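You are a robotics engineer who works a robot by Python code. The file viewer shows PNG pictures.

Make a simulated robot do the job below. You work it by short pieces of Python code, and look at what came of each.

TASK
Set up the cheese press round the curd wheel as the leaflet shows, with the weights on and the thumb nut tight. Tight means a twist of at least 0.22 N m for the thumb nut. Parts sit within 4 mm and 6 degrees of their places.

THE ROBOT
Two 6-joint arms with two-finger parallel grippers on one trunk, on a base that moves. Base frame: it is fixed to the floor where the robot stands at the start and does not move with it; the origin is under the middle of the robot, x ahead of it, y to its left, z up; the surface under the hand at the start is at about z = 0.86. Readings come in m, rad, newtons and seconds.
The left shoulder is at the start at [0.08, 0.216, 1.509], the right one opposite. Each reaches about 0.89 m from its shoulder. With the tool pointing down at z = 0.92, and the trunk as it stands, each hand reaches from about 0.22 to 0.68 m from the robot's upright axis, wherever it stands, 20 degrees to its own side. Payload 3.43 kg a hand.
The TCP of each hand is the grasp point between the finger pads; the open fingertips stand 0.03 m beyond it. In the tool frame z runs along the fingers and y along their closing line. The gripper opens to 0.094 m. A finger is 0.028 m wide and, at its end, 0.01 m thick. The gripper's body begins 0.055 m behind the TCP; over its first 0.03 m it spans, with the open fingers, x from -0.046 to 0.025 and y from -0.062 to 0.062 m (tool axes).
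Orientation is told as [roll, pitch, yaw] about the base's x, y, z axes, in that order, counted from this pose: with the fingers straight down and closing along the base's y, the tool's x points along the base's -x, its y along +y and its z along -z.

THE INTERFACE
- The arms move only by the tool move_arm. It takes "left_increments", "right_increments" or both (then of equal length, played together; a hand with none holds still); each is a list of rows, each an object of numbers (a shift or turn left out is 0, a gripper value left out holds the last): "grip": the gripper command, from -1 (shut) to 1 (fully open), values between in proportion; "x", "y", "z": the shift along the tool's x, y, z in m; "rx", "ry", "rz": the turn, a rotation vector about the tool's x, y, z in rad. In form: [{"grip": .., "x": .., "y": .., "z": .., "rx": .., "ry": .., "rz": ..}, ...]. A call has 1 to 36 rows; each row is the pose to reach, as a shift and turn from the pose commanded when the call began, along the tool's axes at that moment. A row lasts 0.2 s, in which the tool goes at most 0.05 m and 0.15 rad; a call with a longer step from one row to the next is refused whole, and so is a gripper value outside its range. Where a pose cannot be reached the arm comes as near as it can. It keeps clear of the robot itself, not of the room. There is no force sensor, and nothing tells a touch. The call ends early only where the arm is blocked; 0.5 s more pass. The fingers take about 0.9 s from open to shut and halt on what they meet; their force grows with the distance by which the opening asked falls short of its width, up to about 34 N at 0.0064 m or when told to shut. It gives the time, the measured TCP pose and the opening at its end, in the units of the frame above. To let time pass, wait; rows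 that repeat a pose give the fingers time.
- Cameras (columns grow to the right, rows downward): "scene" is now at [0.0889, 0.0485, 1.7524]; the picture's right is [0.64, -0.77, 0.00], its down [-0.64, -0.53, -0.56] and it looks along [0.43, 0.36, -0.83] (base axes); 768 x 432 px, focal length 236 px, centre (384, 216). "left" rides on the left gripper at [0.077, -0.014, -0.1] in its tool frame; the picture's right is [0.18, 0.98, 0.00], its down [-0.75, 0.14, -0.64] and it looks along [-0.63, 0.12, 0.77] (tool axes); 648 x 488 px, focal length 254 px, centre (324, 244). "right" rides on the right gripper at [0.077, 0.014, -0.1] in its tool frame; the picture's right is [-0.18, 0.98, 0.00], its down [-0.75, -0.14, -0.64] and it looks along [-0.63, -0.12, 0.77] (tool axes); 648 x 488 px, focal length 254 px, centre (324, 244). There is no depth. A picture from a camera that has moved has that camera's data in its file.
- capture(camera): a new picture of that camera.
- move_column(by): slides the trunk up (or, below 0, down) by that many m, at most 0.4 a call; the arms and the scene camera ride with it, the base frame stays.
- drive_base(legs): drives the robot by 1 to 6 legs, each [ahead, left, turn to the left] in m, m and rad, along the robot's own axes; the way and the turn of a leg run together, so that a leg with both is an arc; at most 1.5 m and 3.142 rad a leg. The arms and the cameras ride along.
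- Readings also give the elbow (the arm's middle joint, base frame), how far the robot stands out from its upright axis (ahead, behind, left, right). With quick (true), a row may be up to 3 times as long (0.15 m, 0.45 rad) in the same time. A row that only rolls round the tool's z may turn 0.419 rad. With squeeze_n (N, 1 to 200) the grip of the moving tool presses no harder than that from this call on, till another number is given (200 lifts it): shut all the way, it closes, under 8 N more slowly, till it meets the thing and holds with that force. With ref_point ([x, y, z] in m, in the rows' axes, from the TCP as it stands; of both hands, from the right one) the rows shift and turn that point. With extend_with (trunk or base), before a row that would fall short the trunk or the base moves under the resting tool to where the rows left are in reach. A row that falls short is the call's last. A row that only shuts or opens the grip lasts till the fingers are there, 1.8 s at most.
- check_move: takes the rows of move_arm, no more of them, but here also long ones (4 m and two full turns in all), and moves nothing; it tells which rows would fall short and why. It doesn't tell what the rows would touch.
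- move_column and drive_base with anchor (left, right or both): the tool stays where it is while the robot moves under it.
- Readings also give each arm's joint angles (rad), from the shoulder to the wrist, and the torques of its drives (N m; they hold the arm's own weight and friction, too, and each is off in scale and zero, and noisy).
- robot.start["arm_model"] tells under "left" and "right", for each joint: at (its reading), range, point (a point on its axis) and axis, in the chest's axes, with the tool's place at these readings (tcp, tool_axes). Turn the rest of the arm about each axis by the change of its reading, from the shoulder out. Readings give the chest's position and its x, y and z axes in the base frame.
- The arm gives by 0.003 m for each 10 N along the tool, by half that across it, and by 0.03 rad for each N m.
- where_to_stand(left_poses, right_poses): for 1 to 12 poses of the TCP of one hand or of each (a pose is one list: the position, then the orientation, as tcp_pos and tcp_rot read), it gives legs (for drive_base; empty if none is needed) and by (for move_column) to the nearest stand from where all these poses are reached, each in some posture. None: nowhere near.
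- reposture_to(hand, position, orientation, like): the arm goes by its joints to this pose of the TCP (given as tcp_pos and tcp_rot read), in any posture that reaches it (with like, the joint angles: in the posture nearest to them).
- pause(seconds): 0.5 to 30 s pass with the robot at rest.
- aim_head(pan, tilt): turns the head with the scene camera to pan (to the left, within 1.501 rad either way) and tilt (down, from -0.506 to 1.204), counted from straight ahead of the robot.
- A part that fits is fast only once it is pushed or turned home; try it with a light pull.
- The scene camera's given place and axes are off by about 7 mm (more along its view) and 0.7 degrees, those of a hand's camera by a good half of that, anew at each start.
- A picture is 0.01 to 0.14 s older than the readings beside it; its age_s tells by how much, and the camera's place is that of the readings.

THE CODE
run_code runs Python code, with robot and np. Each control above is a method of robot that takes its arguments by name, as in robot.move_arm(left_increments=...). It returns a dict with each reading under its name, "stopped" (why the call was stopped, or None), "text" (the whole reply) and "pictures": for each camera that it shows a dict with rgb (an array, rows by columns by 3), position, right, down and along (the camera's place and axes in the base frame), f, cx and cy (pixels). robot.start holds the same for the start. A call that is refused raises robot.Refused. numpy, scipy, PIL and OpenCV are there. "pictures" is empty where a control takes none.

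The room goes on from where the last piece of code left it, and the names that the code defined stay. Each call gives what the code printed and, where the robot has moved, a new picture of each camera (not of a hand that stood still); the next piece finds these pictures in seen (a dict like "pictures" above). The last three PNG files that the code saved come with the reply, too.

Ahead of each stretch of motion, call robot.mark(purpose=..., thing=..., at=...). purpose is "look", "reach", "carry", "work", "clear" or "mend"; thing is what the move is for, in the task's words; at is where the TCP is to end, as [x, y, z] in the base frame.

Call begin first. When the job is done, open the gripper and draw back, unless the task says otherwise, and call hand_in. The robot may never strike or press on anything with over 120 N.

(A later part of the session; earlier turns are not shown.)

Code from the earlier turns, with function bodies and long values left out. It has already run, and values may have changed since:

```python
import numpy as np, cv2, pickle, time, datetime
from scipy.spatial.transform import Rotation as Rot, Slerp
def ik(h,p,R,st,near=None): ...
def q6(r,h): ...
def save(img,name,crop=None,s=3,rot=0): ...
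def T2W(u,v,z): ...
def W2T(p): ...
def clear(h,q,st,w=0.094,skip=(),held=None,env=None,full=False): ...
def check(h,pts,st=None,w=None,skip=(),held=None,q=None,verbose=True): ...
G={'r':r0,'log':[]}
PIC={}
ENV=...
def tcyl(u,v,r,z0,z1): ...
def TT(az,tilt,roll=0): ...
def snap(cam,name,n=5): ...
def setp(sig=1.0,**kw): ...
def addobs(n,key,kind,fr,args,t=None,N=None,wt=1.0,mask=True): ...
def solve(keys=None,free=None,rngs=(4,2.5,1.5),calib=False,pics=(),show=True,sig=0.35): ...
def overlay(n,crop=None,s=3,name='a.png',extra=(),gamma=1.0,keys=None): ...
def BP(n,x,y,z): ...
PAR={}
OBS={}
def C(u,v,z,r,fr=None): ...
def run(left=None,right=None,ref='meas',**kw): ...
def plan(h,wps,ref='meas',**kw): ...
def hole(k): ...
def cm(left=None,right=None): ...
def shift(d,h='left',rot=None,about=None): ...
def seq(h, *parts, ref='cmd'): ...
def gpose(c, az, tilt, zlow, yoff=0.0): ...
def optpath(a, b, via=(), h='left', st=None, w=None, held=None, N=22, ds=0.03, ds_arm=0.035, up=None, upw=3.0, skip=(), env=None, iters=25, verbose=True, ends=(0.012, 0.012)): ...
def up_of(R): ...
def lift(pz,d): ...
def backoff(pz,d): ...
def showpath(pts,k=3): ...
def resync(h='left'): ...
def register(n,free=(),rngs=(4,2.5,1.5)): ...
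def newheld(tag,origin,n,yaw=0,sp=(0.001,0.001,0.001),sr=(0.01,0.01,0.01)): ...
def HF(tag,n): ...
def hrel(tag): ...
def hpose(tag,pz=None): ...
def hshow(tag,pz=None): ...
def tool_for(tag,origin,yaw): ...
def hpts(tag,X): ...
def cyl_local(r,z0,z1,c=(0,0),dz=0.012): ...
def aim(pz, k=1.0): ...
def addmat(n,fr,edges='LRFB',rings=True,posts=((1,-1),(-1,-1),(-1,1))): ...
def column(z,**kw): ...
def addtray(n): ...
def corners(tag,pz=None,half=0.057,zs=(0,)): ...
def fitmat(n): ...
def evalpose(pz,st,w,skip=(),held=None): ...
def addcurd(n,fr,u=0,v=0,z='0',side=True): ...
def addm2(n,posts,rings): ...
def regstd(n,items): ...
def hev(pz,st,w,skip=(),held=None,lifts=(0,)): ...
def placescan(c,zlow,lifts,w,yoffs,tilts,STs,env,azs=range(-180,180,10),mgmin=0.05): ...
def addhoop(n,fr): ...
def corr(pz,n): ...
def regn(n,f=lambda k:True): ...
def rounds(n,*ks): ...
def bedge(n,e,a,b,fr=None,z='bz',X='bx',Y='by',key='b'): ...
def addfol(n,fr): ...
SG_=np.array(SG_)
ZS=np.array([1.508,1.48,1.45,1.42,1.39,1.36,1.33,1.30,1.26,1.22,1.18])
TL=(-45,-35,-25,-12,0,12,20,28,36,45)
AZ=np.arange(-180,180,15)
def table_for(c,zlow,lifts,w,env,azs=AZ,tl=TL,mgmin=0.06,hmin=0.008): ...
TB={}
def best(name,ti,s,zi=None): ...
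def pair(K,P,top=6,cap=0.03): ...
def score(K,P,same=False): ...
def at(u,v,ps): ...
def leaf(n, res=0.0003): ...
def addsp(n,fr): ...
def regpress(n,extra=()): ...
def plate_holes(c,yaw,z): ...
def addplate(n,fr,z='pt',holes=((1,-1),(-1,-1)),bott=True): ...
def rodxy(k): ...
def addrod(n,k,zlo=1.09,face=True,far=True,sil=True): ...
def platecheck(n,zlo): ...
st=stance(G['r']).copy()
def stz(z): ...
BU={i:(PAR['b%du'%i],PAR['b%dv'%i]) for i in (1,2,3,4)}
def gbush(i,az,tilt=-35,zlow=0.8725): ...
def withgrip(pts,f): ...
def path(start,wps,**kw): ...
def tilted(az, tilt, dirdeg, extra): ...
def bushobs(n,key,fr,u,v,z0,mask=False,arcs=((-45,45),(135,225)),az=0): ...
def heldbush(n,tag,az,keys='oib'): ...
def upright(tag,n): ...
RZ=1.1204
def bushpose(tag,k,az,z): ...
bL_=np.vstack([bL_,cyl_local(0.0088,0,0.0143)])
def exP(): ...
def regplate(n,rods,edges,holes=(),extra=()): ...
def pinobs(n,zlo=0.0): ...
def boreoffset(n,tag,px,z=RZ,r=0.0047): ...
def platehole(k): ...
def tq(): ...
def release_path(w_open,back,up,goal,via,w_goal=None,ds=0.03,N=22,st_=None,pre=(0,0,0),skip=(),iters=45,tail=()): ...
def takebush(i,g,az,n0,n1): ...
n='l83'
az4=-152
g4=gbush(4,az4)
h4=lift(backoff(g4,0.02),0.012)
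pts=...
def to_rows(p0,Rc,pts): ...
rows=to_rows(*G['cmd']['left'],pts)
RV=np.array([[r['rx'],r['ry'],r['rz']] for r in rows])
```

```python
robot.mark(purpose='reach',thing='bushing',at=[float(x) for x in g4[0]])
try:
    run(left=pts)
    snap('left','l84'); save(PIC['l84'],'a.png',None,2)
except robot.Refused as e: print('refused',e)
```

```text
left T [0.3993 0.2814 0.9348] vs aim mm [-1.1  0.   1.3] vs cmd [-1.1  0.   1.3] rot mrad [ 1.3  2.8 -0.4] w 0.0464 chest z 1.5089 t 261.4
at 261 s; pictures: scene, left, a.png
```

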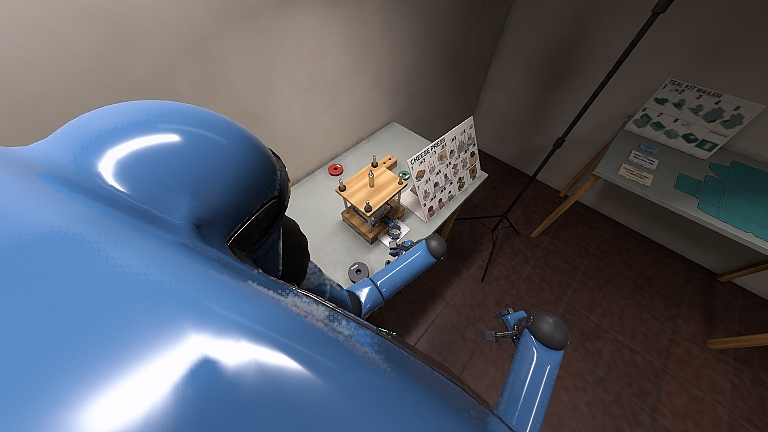

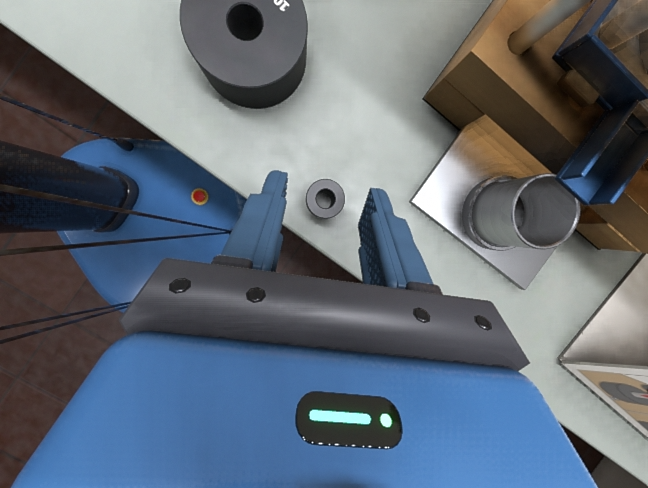

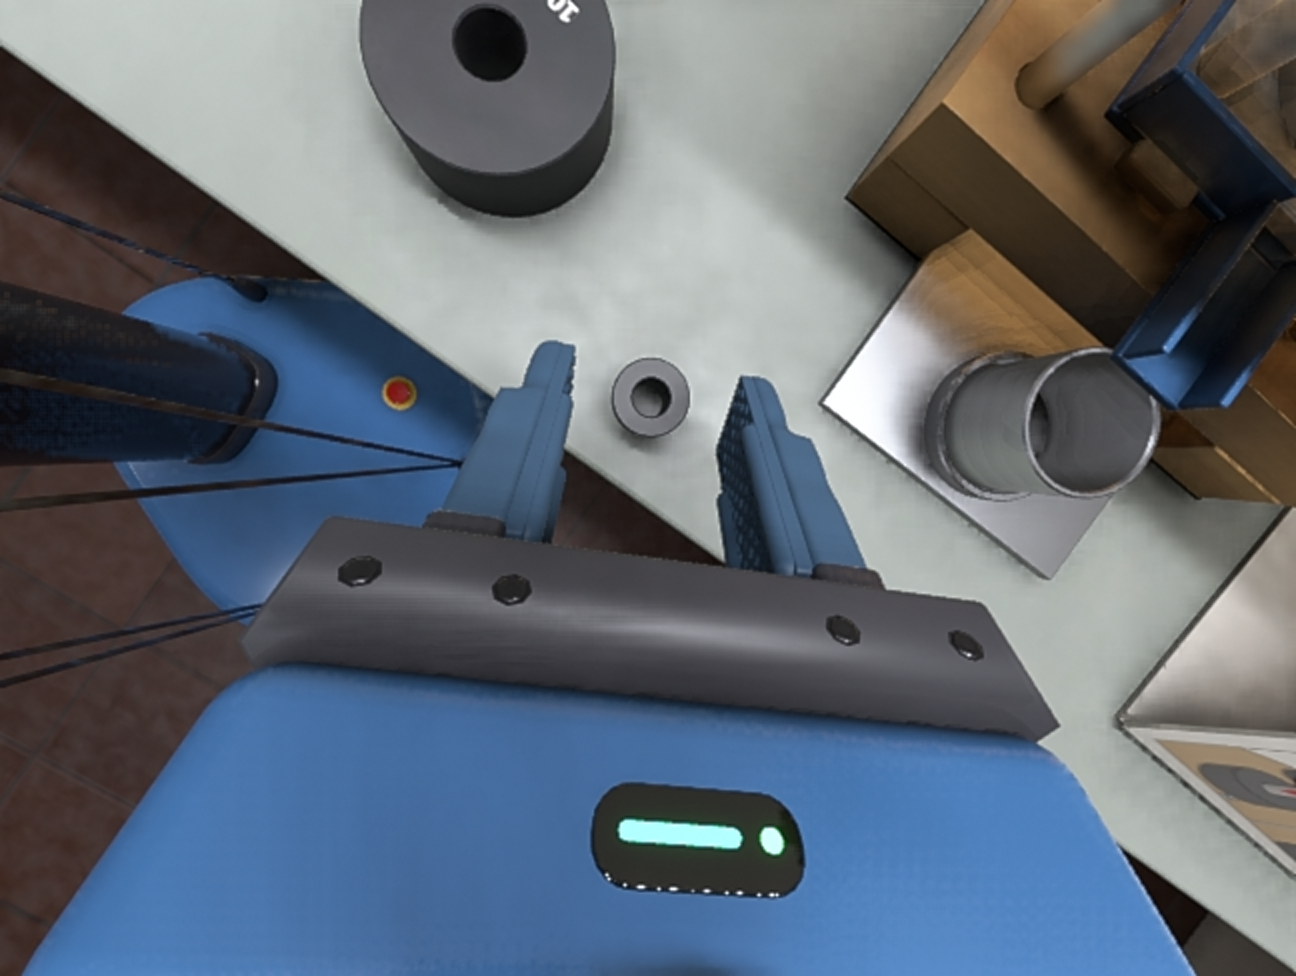

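```python
n='l84'
rounds(n,'b4','bl'); bedge(n,'F',0.03,0.10); bedge(n,'L',-0.08,-0.03); addrod(n,'FL',0.92,face=False)
for i in range(6): setp(**{n+'_%d'%i:(0.,0.001 if i<3 else 0.002)})
regn(n); overlay(n,(100,0,648,320),2,'a.png'); overlay(n,(280,150,370,240),8,'b.png',gamma=0.7)
print(BU[4],PAR['b4u'],PAR['b4v'],W2T(corr(g4,n)[0]-G['cmd']['left'][0]),W2T(g4[0]))
snap('scene','s11'); save(PIC['s11'],'c.png',(320,140,440,260),8)
```

```text
registered l84 124 edges, med 0.28 [0.2, 2.0, -0.3, -2.1, -1.1, -2.0] bad ['b4']
(0.4193876022394249, 0.29150976339946594) 0.4193876022394249 0.29150976339946594 [ 0.0103  0.0036 -0.0294] [0.4105 0.2868 0.9051]
at 261 s; pictures: a.png, b.png, c.png
```

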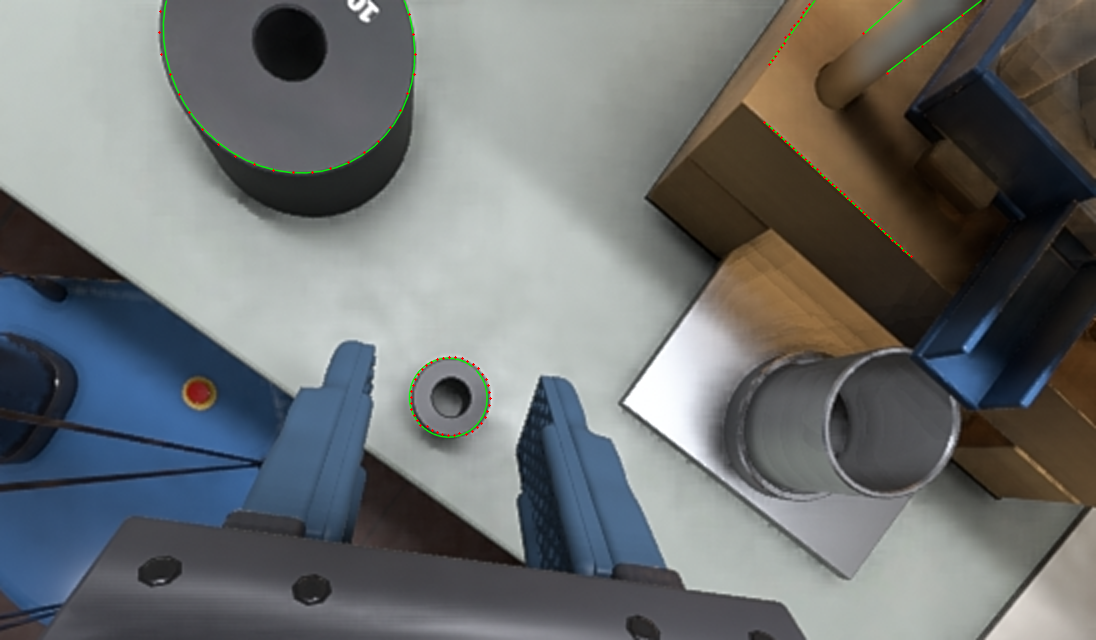

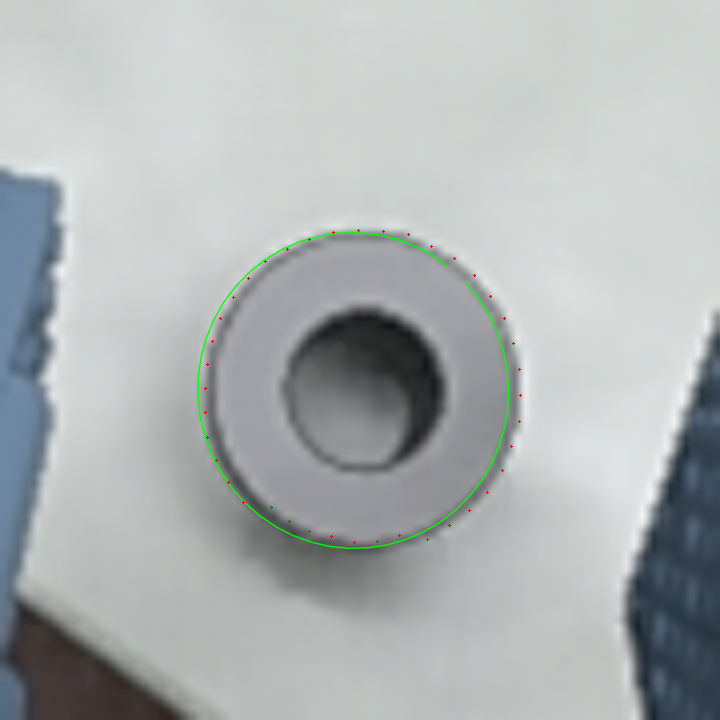

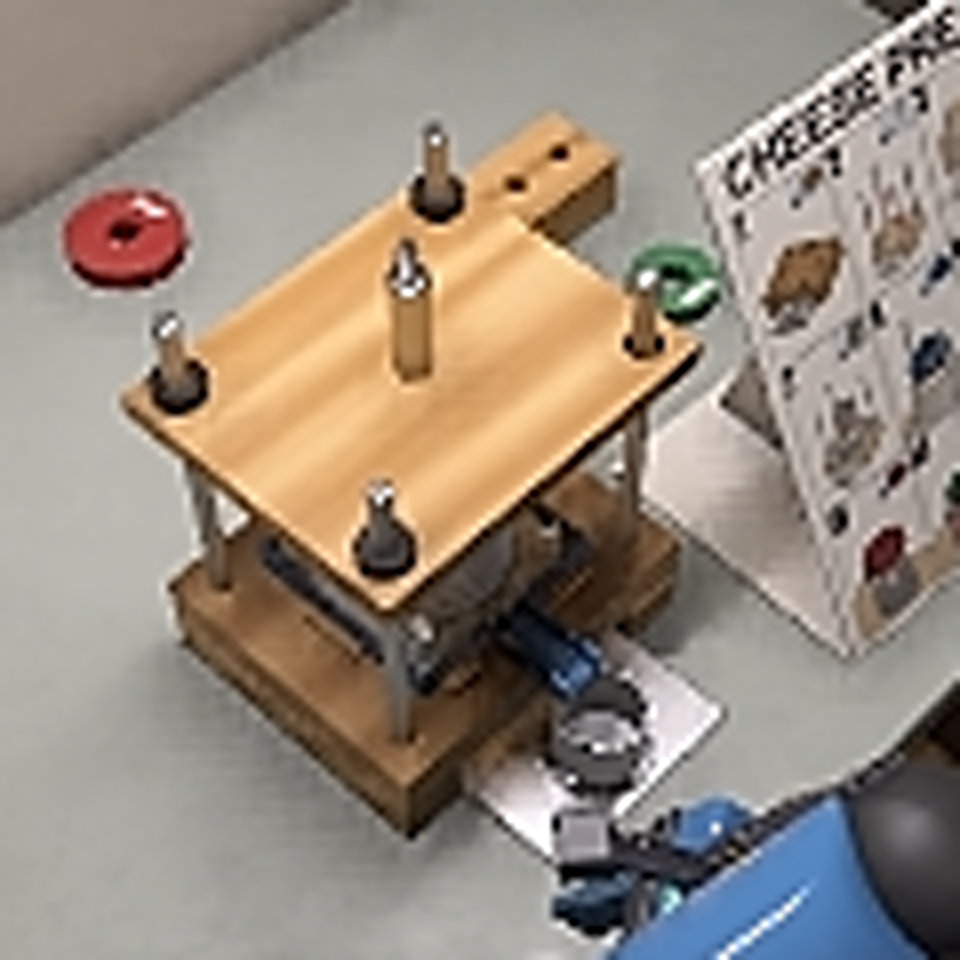

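```python
setp(b4u=(PAR['b4u'],0.001),b4v=(PAR['b4v'],0.001))
solve(lambda k:k[0]==n,free=['b4u','b4v'],pics=[n],rngs=(2,1.2))
BU[4]=(PAR['b4u'],PAR['b4v']); g4=gbush(4,az4)
takebush(4,g4,az4,'l84','l85')
azB=-190; b=bushpose('U4','FR',azB,1.061); bT=bushpose('U4','FR',azB,RZ+0.006); held=hpts('U4',bL_)
a1=lift(G['cmd']['left'],0.03)
wp=optpath(a1,lift(bT,0.014),via=[(T2W(0.43,0.2,1.10),TT(-172,-30))],held=held,w=0.0265,up=up_of(b[1]),upw=0.5,ds=0.03)
pts=plan('left',[a1+(None,0.03)]+wp+[bT+(None,0.01)],blend=0.015)
mg,cl,dq,q=check('left',pts,held=held,w=0.0265,skip=('table',)); cm(pts); showpath(pts,2)
```

```text
edges 124 median |res| px 0.16 bad: []
b4u=0.4209(0.2)  b4v=0.2907(0.2)
left T [0.4107 0.2851 0.9046] vs aim mm [-0.6  0.6 -0.3] vs cmd [-0.6  0.6 -0.3] rot mrad [-1.7 -1.2 -1. ] w 0.0251 chest z 1.5089 t 263.7
edges 72 median |res| px 0.19 bad: []
U4a=-0.0013(5.2)  U4b=-0.0084(5.5)  U4x=-0.0176(0.3)  U4y=0.0001(0.1)  U4z=0.0422(0.4)
U4 origin [0.4204 0.2903 0.8594] axis lean (u,v) mrad [8.1 2.8] yaw -2.6529
U4 origin [0.4205 0.2903 0.8594] axis lean (u,v) mrad [2.2 0.8] yaw -2.6529
optpath it 9 cost 1.70 len 0.37
left rows 13 joint margin (0.08, 7, array([-0.0258,  0.268 ,  1.8423, -0.6898, -1.9272, -1.9415])) max dq (0.15, 3) 
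  clear [(0.005, 'held', 'rodFR', 12), (0.0181, 'fing', 'rodFR', 12), (0.0309, 'held', 'plate', 7), (0.0315, 'fing', 'plate', 6), (0.0432, 'fing', 'leaflet', 12)]
every row is in reach
    [0.411 0.284 0.921] lean  35 toward   28, cam side   28
    [0.43  0.257 0.977] lean  35 toward   21, cam side   22
    [0.457 0.216 1.041] lean  35 toward   10, cam side   12
    [0.482 0.174 1.105] lean  36 toward    0, cam side    4
    [0.511 0.133 1.168] lean  38 toward   -6, cam side   -3
    [0.545 0.093 1.191] lean  36 toward  -10, cam side   -9
    [0.549 0.088 1.171] lean  35 toward  -10, cam side  -10
    [0.549 0.088 1.171] lean  35 toward  -10, cam side  -10
at 264 s; pictures: scene, left, a.png
```

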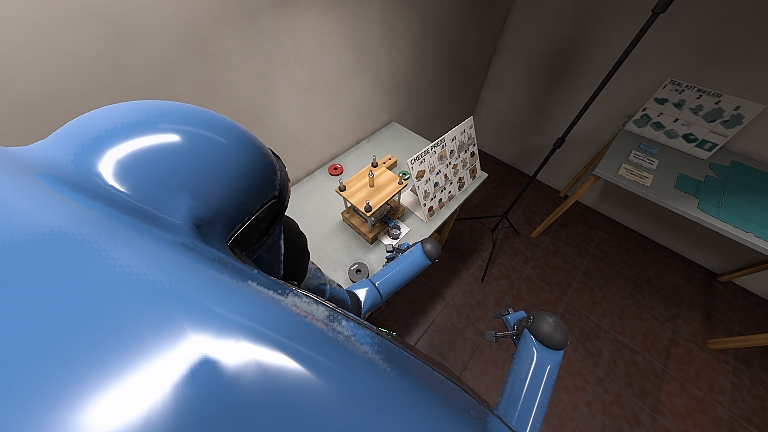

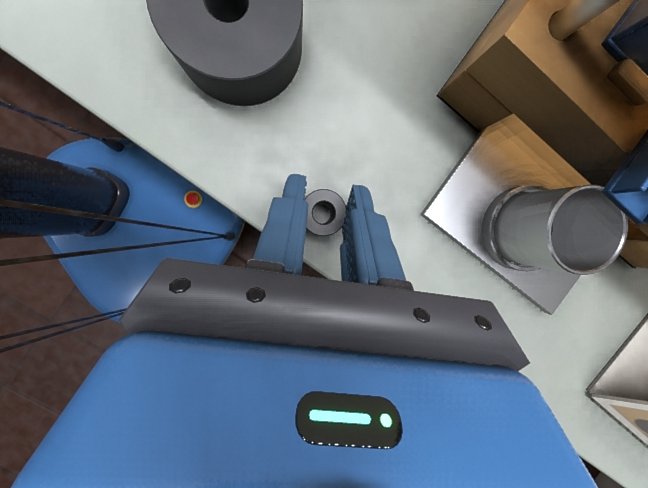

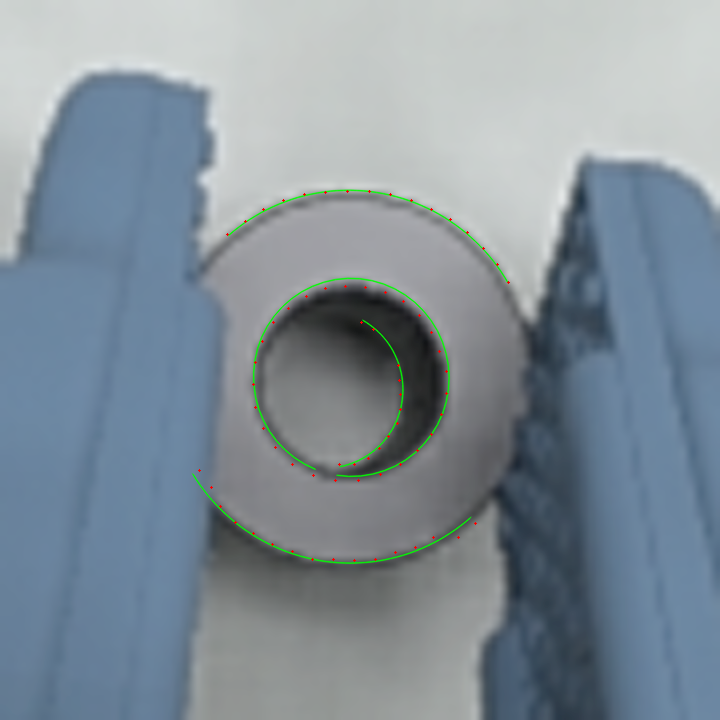

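```python
assert mg>0.06 and cl>0.004
robot.mark(purpose='carry',thing='bushing',at=[float(x) for x in b[0]])
run(left=pts)
n='l86'; snap('left',n); save(PIC[n],'a.png',None,2); save(PIC[n],'b.png',(280,165,370,255),8)
```

```text
left T [0.5485 0.0882 1.1719] vs aim mm [-0.5  0.5  0.9] vs cmd [-0.5  0.5  0.9] rot mrad [ 0.6 -1.4  0.1] w 0.0251 chest z 1.5071 t 266.7
at 267 s; pictures: scene, left, a.png, b.png
```

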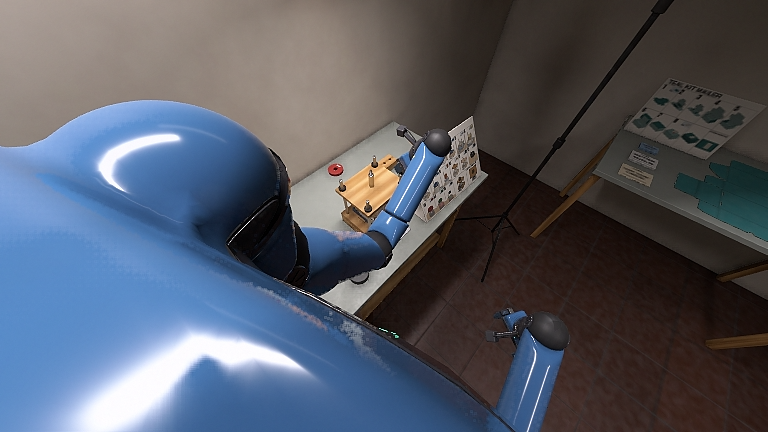

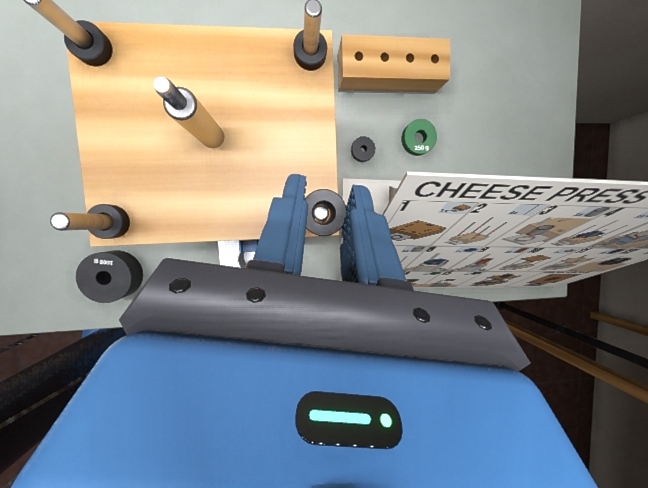

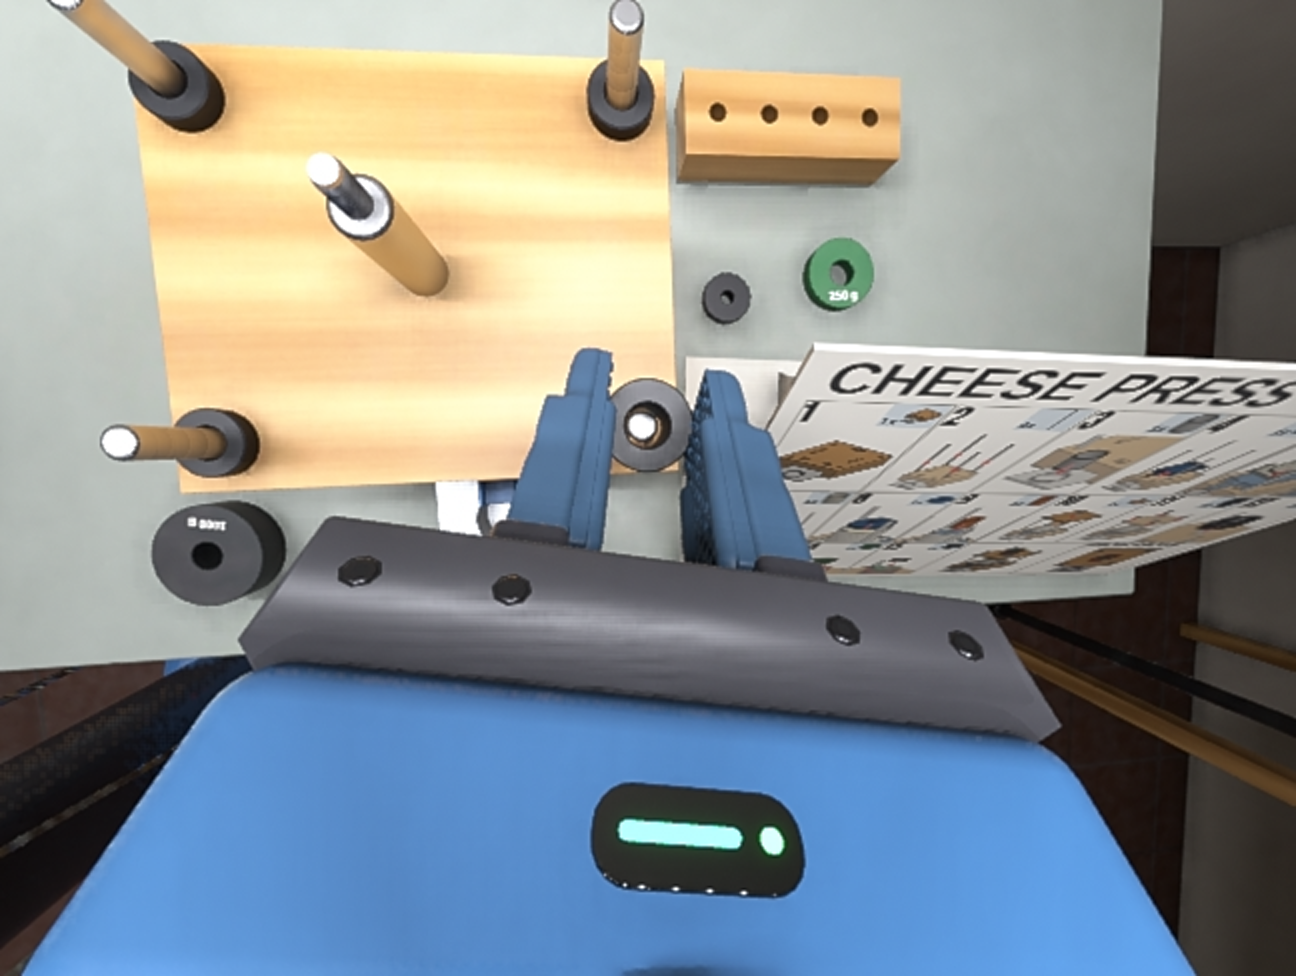

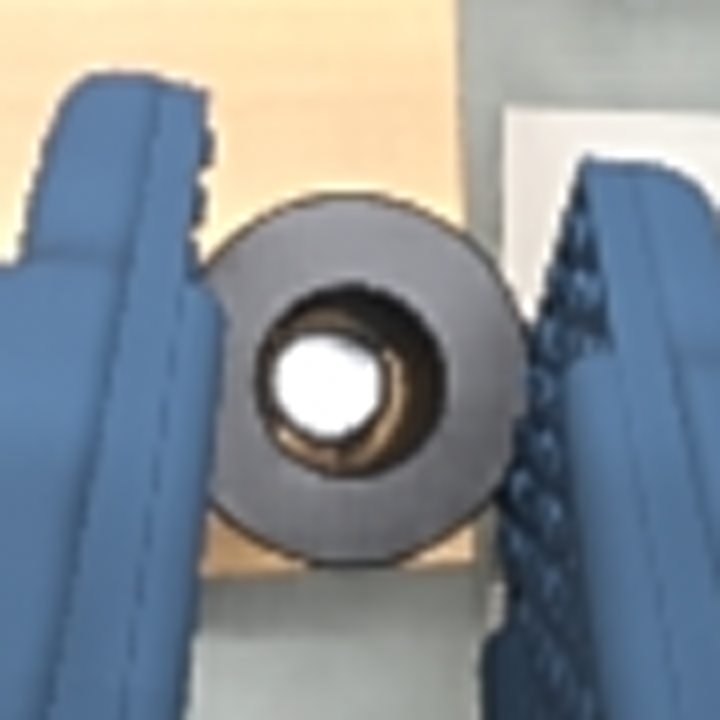

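```python
regplate(n,['BR','BL','FL'],[('R',-0.05,0.06),('F',-0.03,0.09),('B',-0.06,0.07),('L',-0.05,0.06)],extra=['gr','nut']); pinobs(n); regn(n)
heldbush(n,'U4',0); upright('U4',n); hshow('U4',n)
d,o=boreoffset(n,'U4',(321,213)); print(hole('FR'),platehole('FR'))
for k in ('BR','BL','FL'):
    setp(qu=(hole(k)[0],0.0005),qv=(hole(k)[1],0.0005),qz=(1.083,0.003))
    addobs(n,'q'+k,'arc',None,('qu','qv','qz-0.0005','bso'),(-120,120),N=24,mask=False); solve(lambda kk:kk==(n,'q'+k),free=['qu','qv','qz'],rngs=(2,1.2,0.8)); del OBS[n,'q'+k]
X=BP(n,321,213,RZ); setp(qu=(X[0],0.001),qv=(X[1],0.001)); solve(lambda k:k==(n,'q'),free=['qu','qv','qr'],rngs=(1.2,0.8),show=False)
overlay(n,(280,165,370,255),8,'a.png',gamma=0.8); overlay(n,(10,0,460,260),3,'b.png',extra=[C(*hole(k),1.0826,PAR['bso']) for k in ('BR','BL','FL')])
```

```text
registered l86 376 edges, med 0.22 [-1.1, 0.7, 0.6, -2.4, 2.4, -4.7] bad ['RFLa']
U4 origin [0.5572 0.0873 1.1295] axis lean (u,v) mrad [-1.4  2.4] yaw 2.9629
target at 0.5582 0.0862 r 0.0045; held origin [0.5572 0.0873 1.1295] to go mm [ 1.0009 -1.0399] (click only [ 1.0384 -1.1276] )
[0.5588 0.0857] [0.5593 0.0855]
edges 24 median |res| px 0.19 bad: []
qu=0.6951(0.5)  qv=0.0881(0.1)  qz=1.0827(0.8)
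edges 22 median |res| px 0.16 bad: []
qu=0.6920(0.3)  qv=0.2580(0.4)  qz=1.0818(0.5)
edges 24 median |res| px 0.21 bad: []
qu=0.5561(0.1)  qv=0.2560(0.5)  qz=1.0834(0.7)
at 267 s; pictures: a.png, b.png
```

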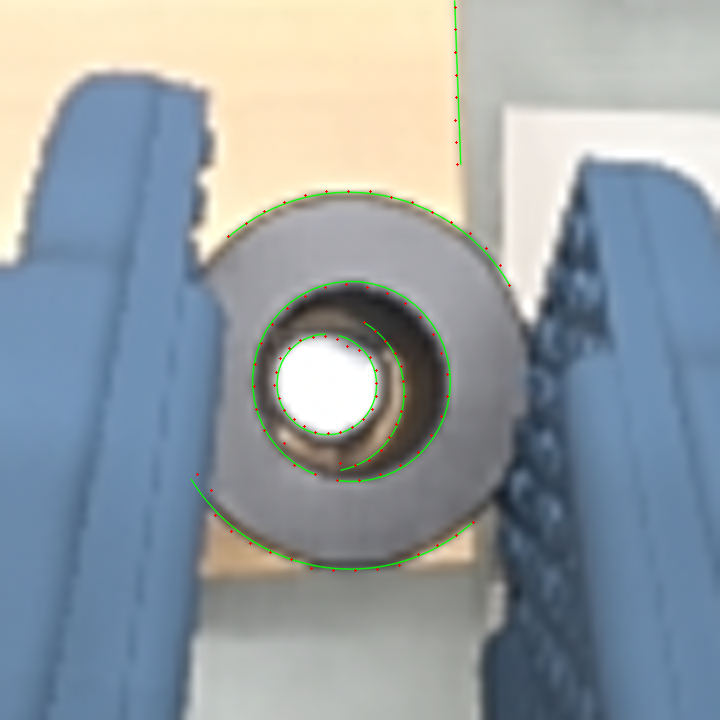

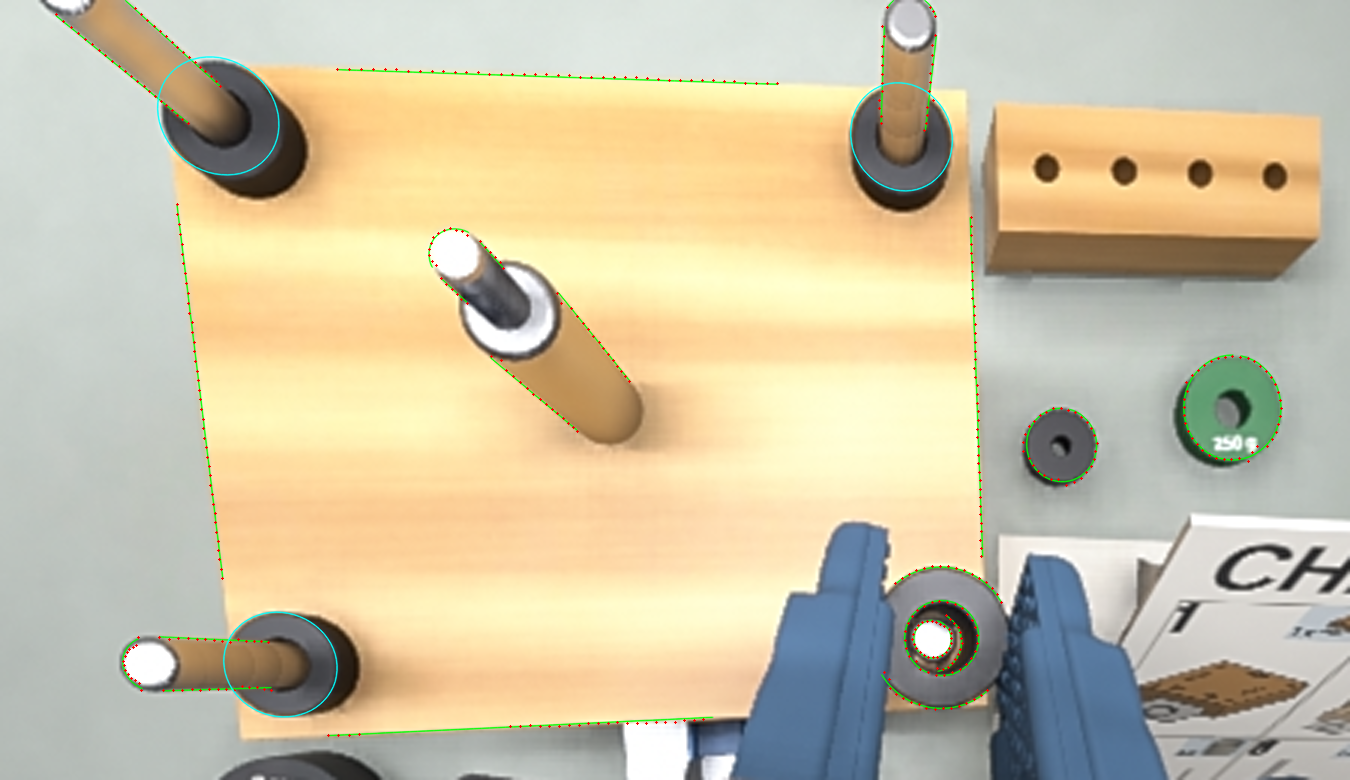

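```python
dd=np.array([0.0011,-0.0011]); z0=1.1279
pts=plan('left',[shift([dd[0],dd[1],-0.004])+(None,0.004),shift([dd[0],dd[1],-0.015])+(None,0.004),shift([dd[0]+0.0004,dd[1]-0.0003,1.076-z0])+(None,0.012)],blend=0.002)
check('left',pts,skip=(('fing','rodFR'),)); cm(pts)
run(left=pts); tq()
n='l87'; snap('left',n)
PAR['U4z']=0.0422; PAR['U4x']=-0.0176; 
regplate(n,['FL'],[('R',-0.05,0.06),('F',-0.03,0.09),('L',-0.05,0.06)],extra=['gr','nut']); pinobs(n); regn(n)
heldbush(n,'U4',0,keys='o'); hshow('U4',n); print(platehole('FR'))
overlay(n,(280,165,370,255),8,'a.png',gamma=0.8); overlay(n,(0,0,460,340),3,'b.png')
```

```text
left rows 8 joint margin (0.171, 0, array([ 0.0928,  0.4598,  1.6667, -0.5954, -1.8357, -2.1623])) max dq (0.02, 7) 
  clear [(0.0144, 'fing', 'plate', 7), (0.0315, 'fing', 'leaflet', 7), (0.054, 'body', 'rodFR', 7), (0.0704, 'fing', 'pin', 4), (0.0726, 'fing', 'spacer', 7)]
every row is in reach
left T [0.5493 0.0868 1.1194] vs aim mm [-1.2  0.4  0.3] vs cmd [-1.2  0.4  0.3] rot mrad [1.  0.5 0.1] w 0.0251 chest z 1.5071 t 268.7
torques [-0.78, 14.04, 0.41, 6.49, -0.41, 0.3, 0.09] before [-0.72, 14.46, 0.14, 5.94, -0.33, 0.2, 0.09]
registered l87 259 edges, med 0.15 [0.1, 1.0, 1.5, -2.1, -0.1, -4.0] bad ['Pst']
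U4 origin [0.5594 0.0856 1.0763] axis lean (u,v) mrad [-1.   2.8] yaw 2.9643
[0.5593 0.0855]
at 269 s; pictures: scene, left, a.png, b.png
```

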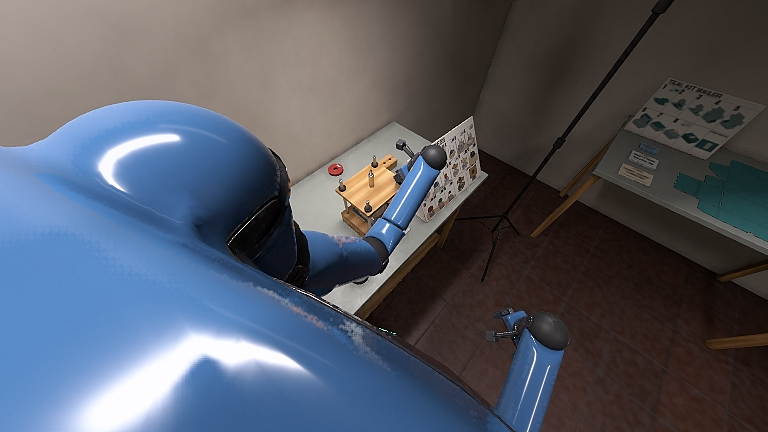

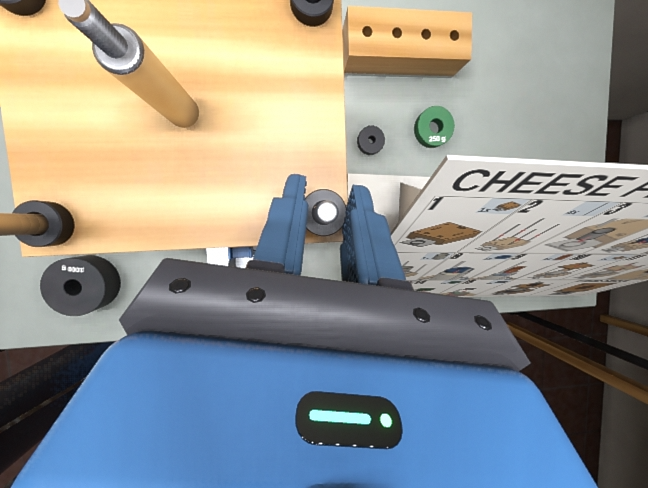

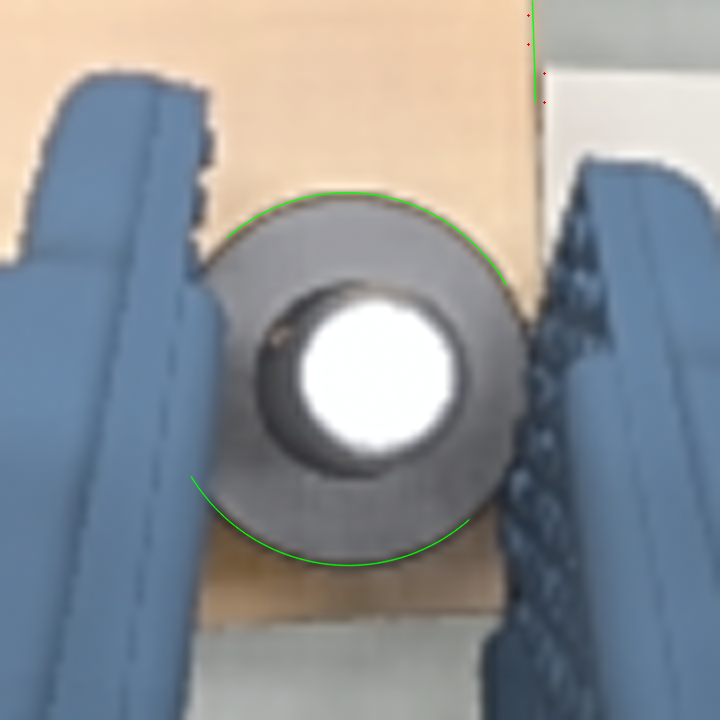

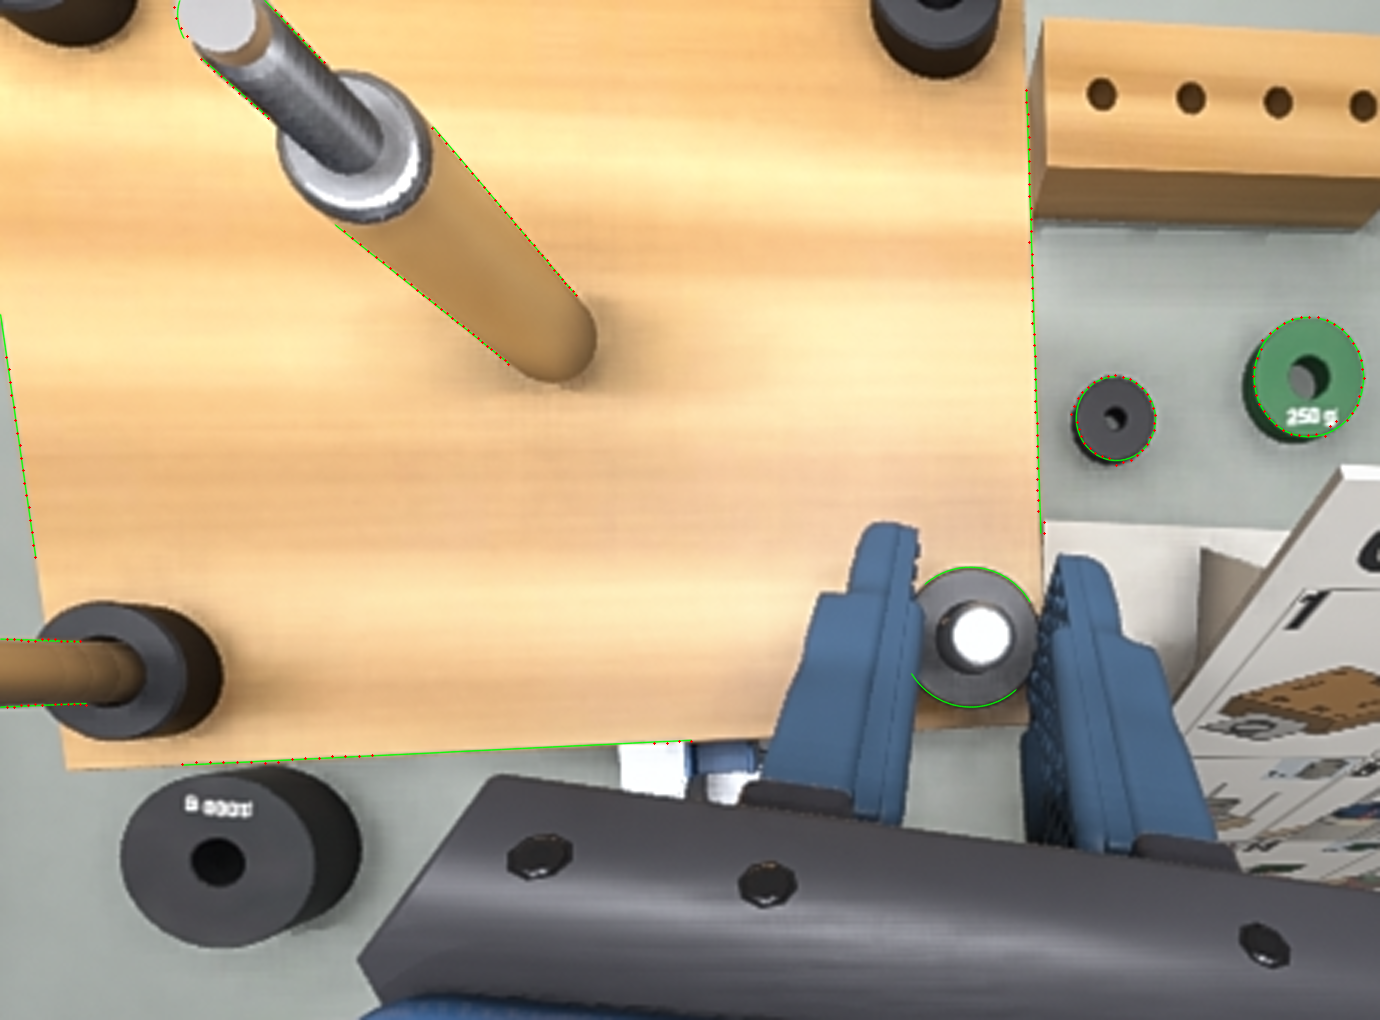

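```python
pts=plan('left',[shift([-0.0001,0.0001,1.0620-1.0763])+(None,0.004)],blend=0.002)
run(left=pts); tq()
n='l88'; snap('left',n)
regplate(n,['FL'],[('R',-0.05,0.06),('F',-0.03,0.09),('L',-0.05,0.03)],extra=['gr','nut']); pinobs(n); regn(n)
hshow('U4',n); heldbush(n,'U4',0,keys='o')
overlay(n,(0,0,460,340),3,'b.png')
ENV['bushFR']=tcyl(*hole('FR'),0.0135,1.07,1.0835)
PC=(PAR['p2u'],PAR['p2v']); BK=(PAR['blu'],PAR['blv'])
print(q6(G['r'],'left'))
print('black pick')
for az in range(-220,140,20):
    g=gpose(BK,az,-35,0.864)
    for z in (1.508,1.45,1.40):
        q,m=ik('left',*g,stz(z))
        if q is not None and m>0.03: print(az,z,round(m,2),q.round(2),clear('left',q,stz(z),0.094,skip=('black','table'),full=True)[:2]); break
print('place')
for az in range(-220,140,20):
    pz=gpose(PC,az,-35,1.0758); q,m=ik('left',*pz,st); q2,m2=ik('left',*lift(pz,0.095),st)
    if q is not None and m>0 and m2>-0.1: print(az,round(m,2),round(m2,2),q.round(2),clear('left',q,st,0.094,skip=(('fing','plate'),),full=True)[:3])
```

```text
left T [0.5489 0.0868 1.1048] vs aim mm [-1.5  0.4  0. ] vs cmd [-1.5  0.4  0. ] rot mrad [1.  0.5 0.1] w 0.0251 chest z 1.5071 t 269.8
torques [-0.38, 13.71, 0.19, 6.77, -0.4, 0.18, -0.06] before [-0.78, 14.04, 0.41, 6.49, -0.41, 0.3, 0.09]
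registered l88 211 edges, med 0.12 [0.5, 0.9, 0.2, -2.4, -0.7, -3.0] bad []
U4 origin [0.5594 0.0855 1.0604] axis lean (u,v) mrad [-2.2  3. ] yaw 2.9651
[ 0.093  0.398  1.557 -0.578 -1.693 -2.065]
black pick
-120 1.508 0.1 [ 0.12 -0.12  1.55 -0.41 -1.89 -0.76] [(0.0475, 'body', 'base'), (0.0525, 'fing', 'base')]
-100 1.508 0.04 [ 0.23 -0.05  1.48 -0.3  -1.97 -0.53] [(0.0253, 'body', 'base'), (0.0358, 'wrist', 'plate')]
0 1.508 0.08 [ 0.85 -0.09  1.53  0.37 -1.92  0.68] [(0.0559, 'body', 'base'), (0.0563, 'fing', 'base')]
20 1.508 0.05 [ 0.96 -0.17  1.61  0.47 -1.82  0.91] [(0.0677, 'fing', 'base'), (0.0768, 'body', 'base')]
place
-220 0.19 0.13 [ 0.41  0.12  1.97 -0.22 -1.51 -2.81] [(0.0213, 'body', 'stud'), (0.0214, 'body', 'rodFL'), (0.0307, 'fing', 'spacer')]
-200 0.39 0.13 [ 0.32  0.18  1.89 -0.44 -1.62 -2.44] [(0.011, 'body', 'rodFL'), (0.0215, 'body', 'stud'), (0.0308, 'fing', 'spacer')]
-180 0.24 0.02 [ 0.26  0.28  1.75 -0.58 -1.76 -2.11] [(0.019, 'body', 'rodFL'), (0.0215, 'body', 'rodFR'), (0.0216, 'body', 'stud')]
-160 0.1 -0.1 [ 0.25  0.39  1.58 -0.65 -1.91 -1.79] [(0.0093, 'body', 'rodFR'), (0.0218, 'body', 'stud'), (0.0309, 'fing', 'spacer')]
60 0.19 -0.02 [ 0.76  0.32  1.69  0.62 -1.82  1.99] [(0.0212, 'body', 'stud'), (0.0218, 'body', 'rodBL'), (0.0308, 'fing', 'spacer')]
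80 0.34 0.09 [ 0.72  0.21  1.84  0.5  -1.67  2.31] [(0.0126, 'body', 'rodBL'), (0.0175, 'body', 'rodFL'), (0.0212, 'body', 'stud')]
100 0.33 0.18 [ 0.64  0.13  1.95  0.3  -1.55  2.67] [(0.0114, 'body', 'rodFL'), (0.014, 'body', 'rodBL'), (0.0212, 'body', 'stud')]
at 270 s; pictures: scene, left, b.png
```

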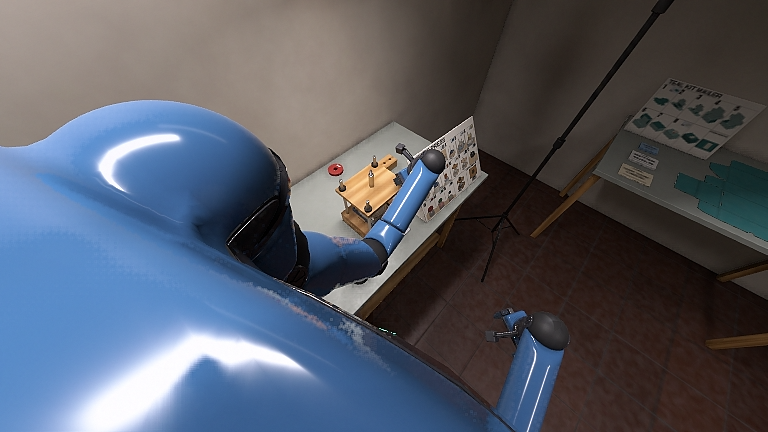

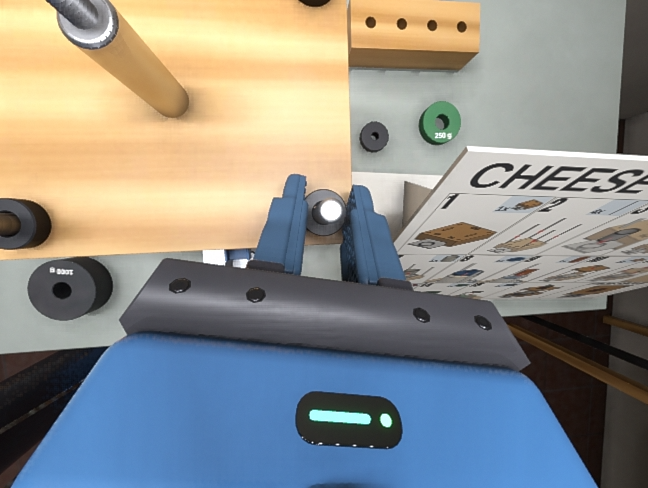

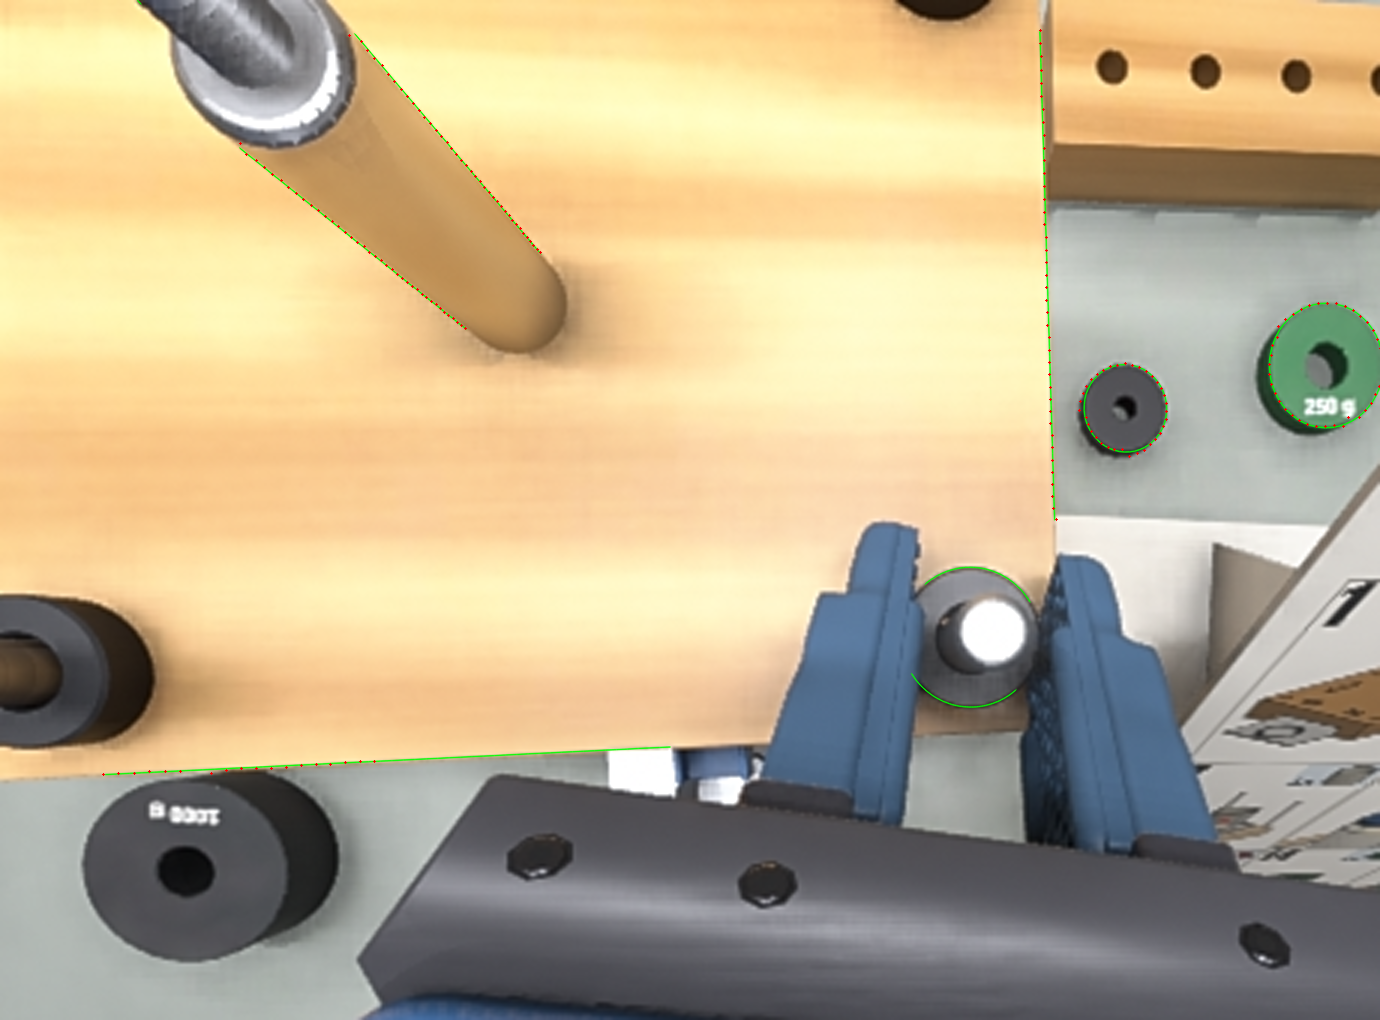

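```python
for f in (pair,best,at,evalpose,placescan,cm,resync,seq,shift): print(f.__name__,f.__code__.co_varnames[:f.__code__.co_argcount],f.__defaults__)
print({k:(v.shape if hasattr(v,'shape') else [getattr(x,'shape',x) for x in v]) for k,v in TB.items()})
print(TL,AZ,ZS,np.array(SG_).shape,np.array(SG_)[:5],np.array(SG_).min(0),np.array(SG_).max(0))
for k in ('pinr','pinz','stz','str_','pz','p2z','blr','blz','redr','redz','grr','grz','nr','nz'): print(k,round(PAR[k],4),end='; ')
print([k for k in PAR if k[:2] in('bl','re','gr','nh','nu') and not k[-1].isdigit()])
```

```text
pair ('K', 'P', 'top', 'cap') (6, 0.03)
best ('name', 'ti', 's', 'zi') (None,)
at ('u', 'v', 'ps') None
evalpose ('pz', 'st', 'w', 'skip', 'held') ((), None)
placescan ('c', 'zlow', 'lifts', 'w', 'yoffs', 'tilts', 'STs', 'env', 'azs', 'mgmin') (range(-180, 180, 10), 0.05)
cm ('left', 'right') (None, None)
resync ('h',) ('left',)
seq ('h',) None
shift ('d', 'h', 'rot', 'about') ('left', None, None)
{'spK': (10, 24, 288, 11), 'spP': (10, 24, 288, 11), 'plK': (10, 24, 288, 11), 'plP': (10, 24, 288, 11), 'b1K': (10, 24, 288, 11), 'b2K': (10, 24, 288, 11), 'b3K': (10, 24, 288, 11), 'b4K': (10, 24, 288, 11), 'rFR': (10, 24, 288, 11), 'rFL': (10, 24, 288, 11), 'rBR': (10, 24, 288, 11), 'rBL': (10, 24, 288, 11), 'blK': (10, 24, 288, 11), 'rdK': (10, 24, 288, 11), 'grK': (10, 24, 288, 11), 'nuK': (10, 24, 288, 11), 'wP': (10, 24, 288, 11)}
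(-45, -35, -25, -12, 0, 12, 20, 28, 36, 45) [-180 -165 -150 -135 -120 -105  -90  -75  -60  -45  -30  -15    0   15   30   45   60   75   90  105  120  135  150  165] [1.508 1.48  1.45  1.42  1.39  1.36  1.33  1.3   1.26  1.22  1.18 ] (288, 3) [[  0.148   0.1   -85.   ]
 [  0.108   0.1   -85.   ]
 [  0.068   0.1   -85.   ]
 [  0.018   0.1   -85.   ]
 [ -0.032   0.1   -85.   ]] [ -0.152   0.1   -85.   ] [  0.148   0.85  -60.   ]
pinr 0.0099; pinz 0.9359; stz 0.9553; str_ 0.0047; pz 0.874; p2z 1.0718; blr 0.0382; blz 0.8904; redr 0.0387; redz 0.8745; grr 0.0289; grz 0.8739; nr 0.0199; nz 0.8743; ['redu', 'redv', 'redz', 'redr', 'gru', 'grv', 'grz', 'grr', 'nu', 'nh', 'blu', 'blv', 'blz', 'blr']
at 270 s; pictures: none, as the robot has not moved
```

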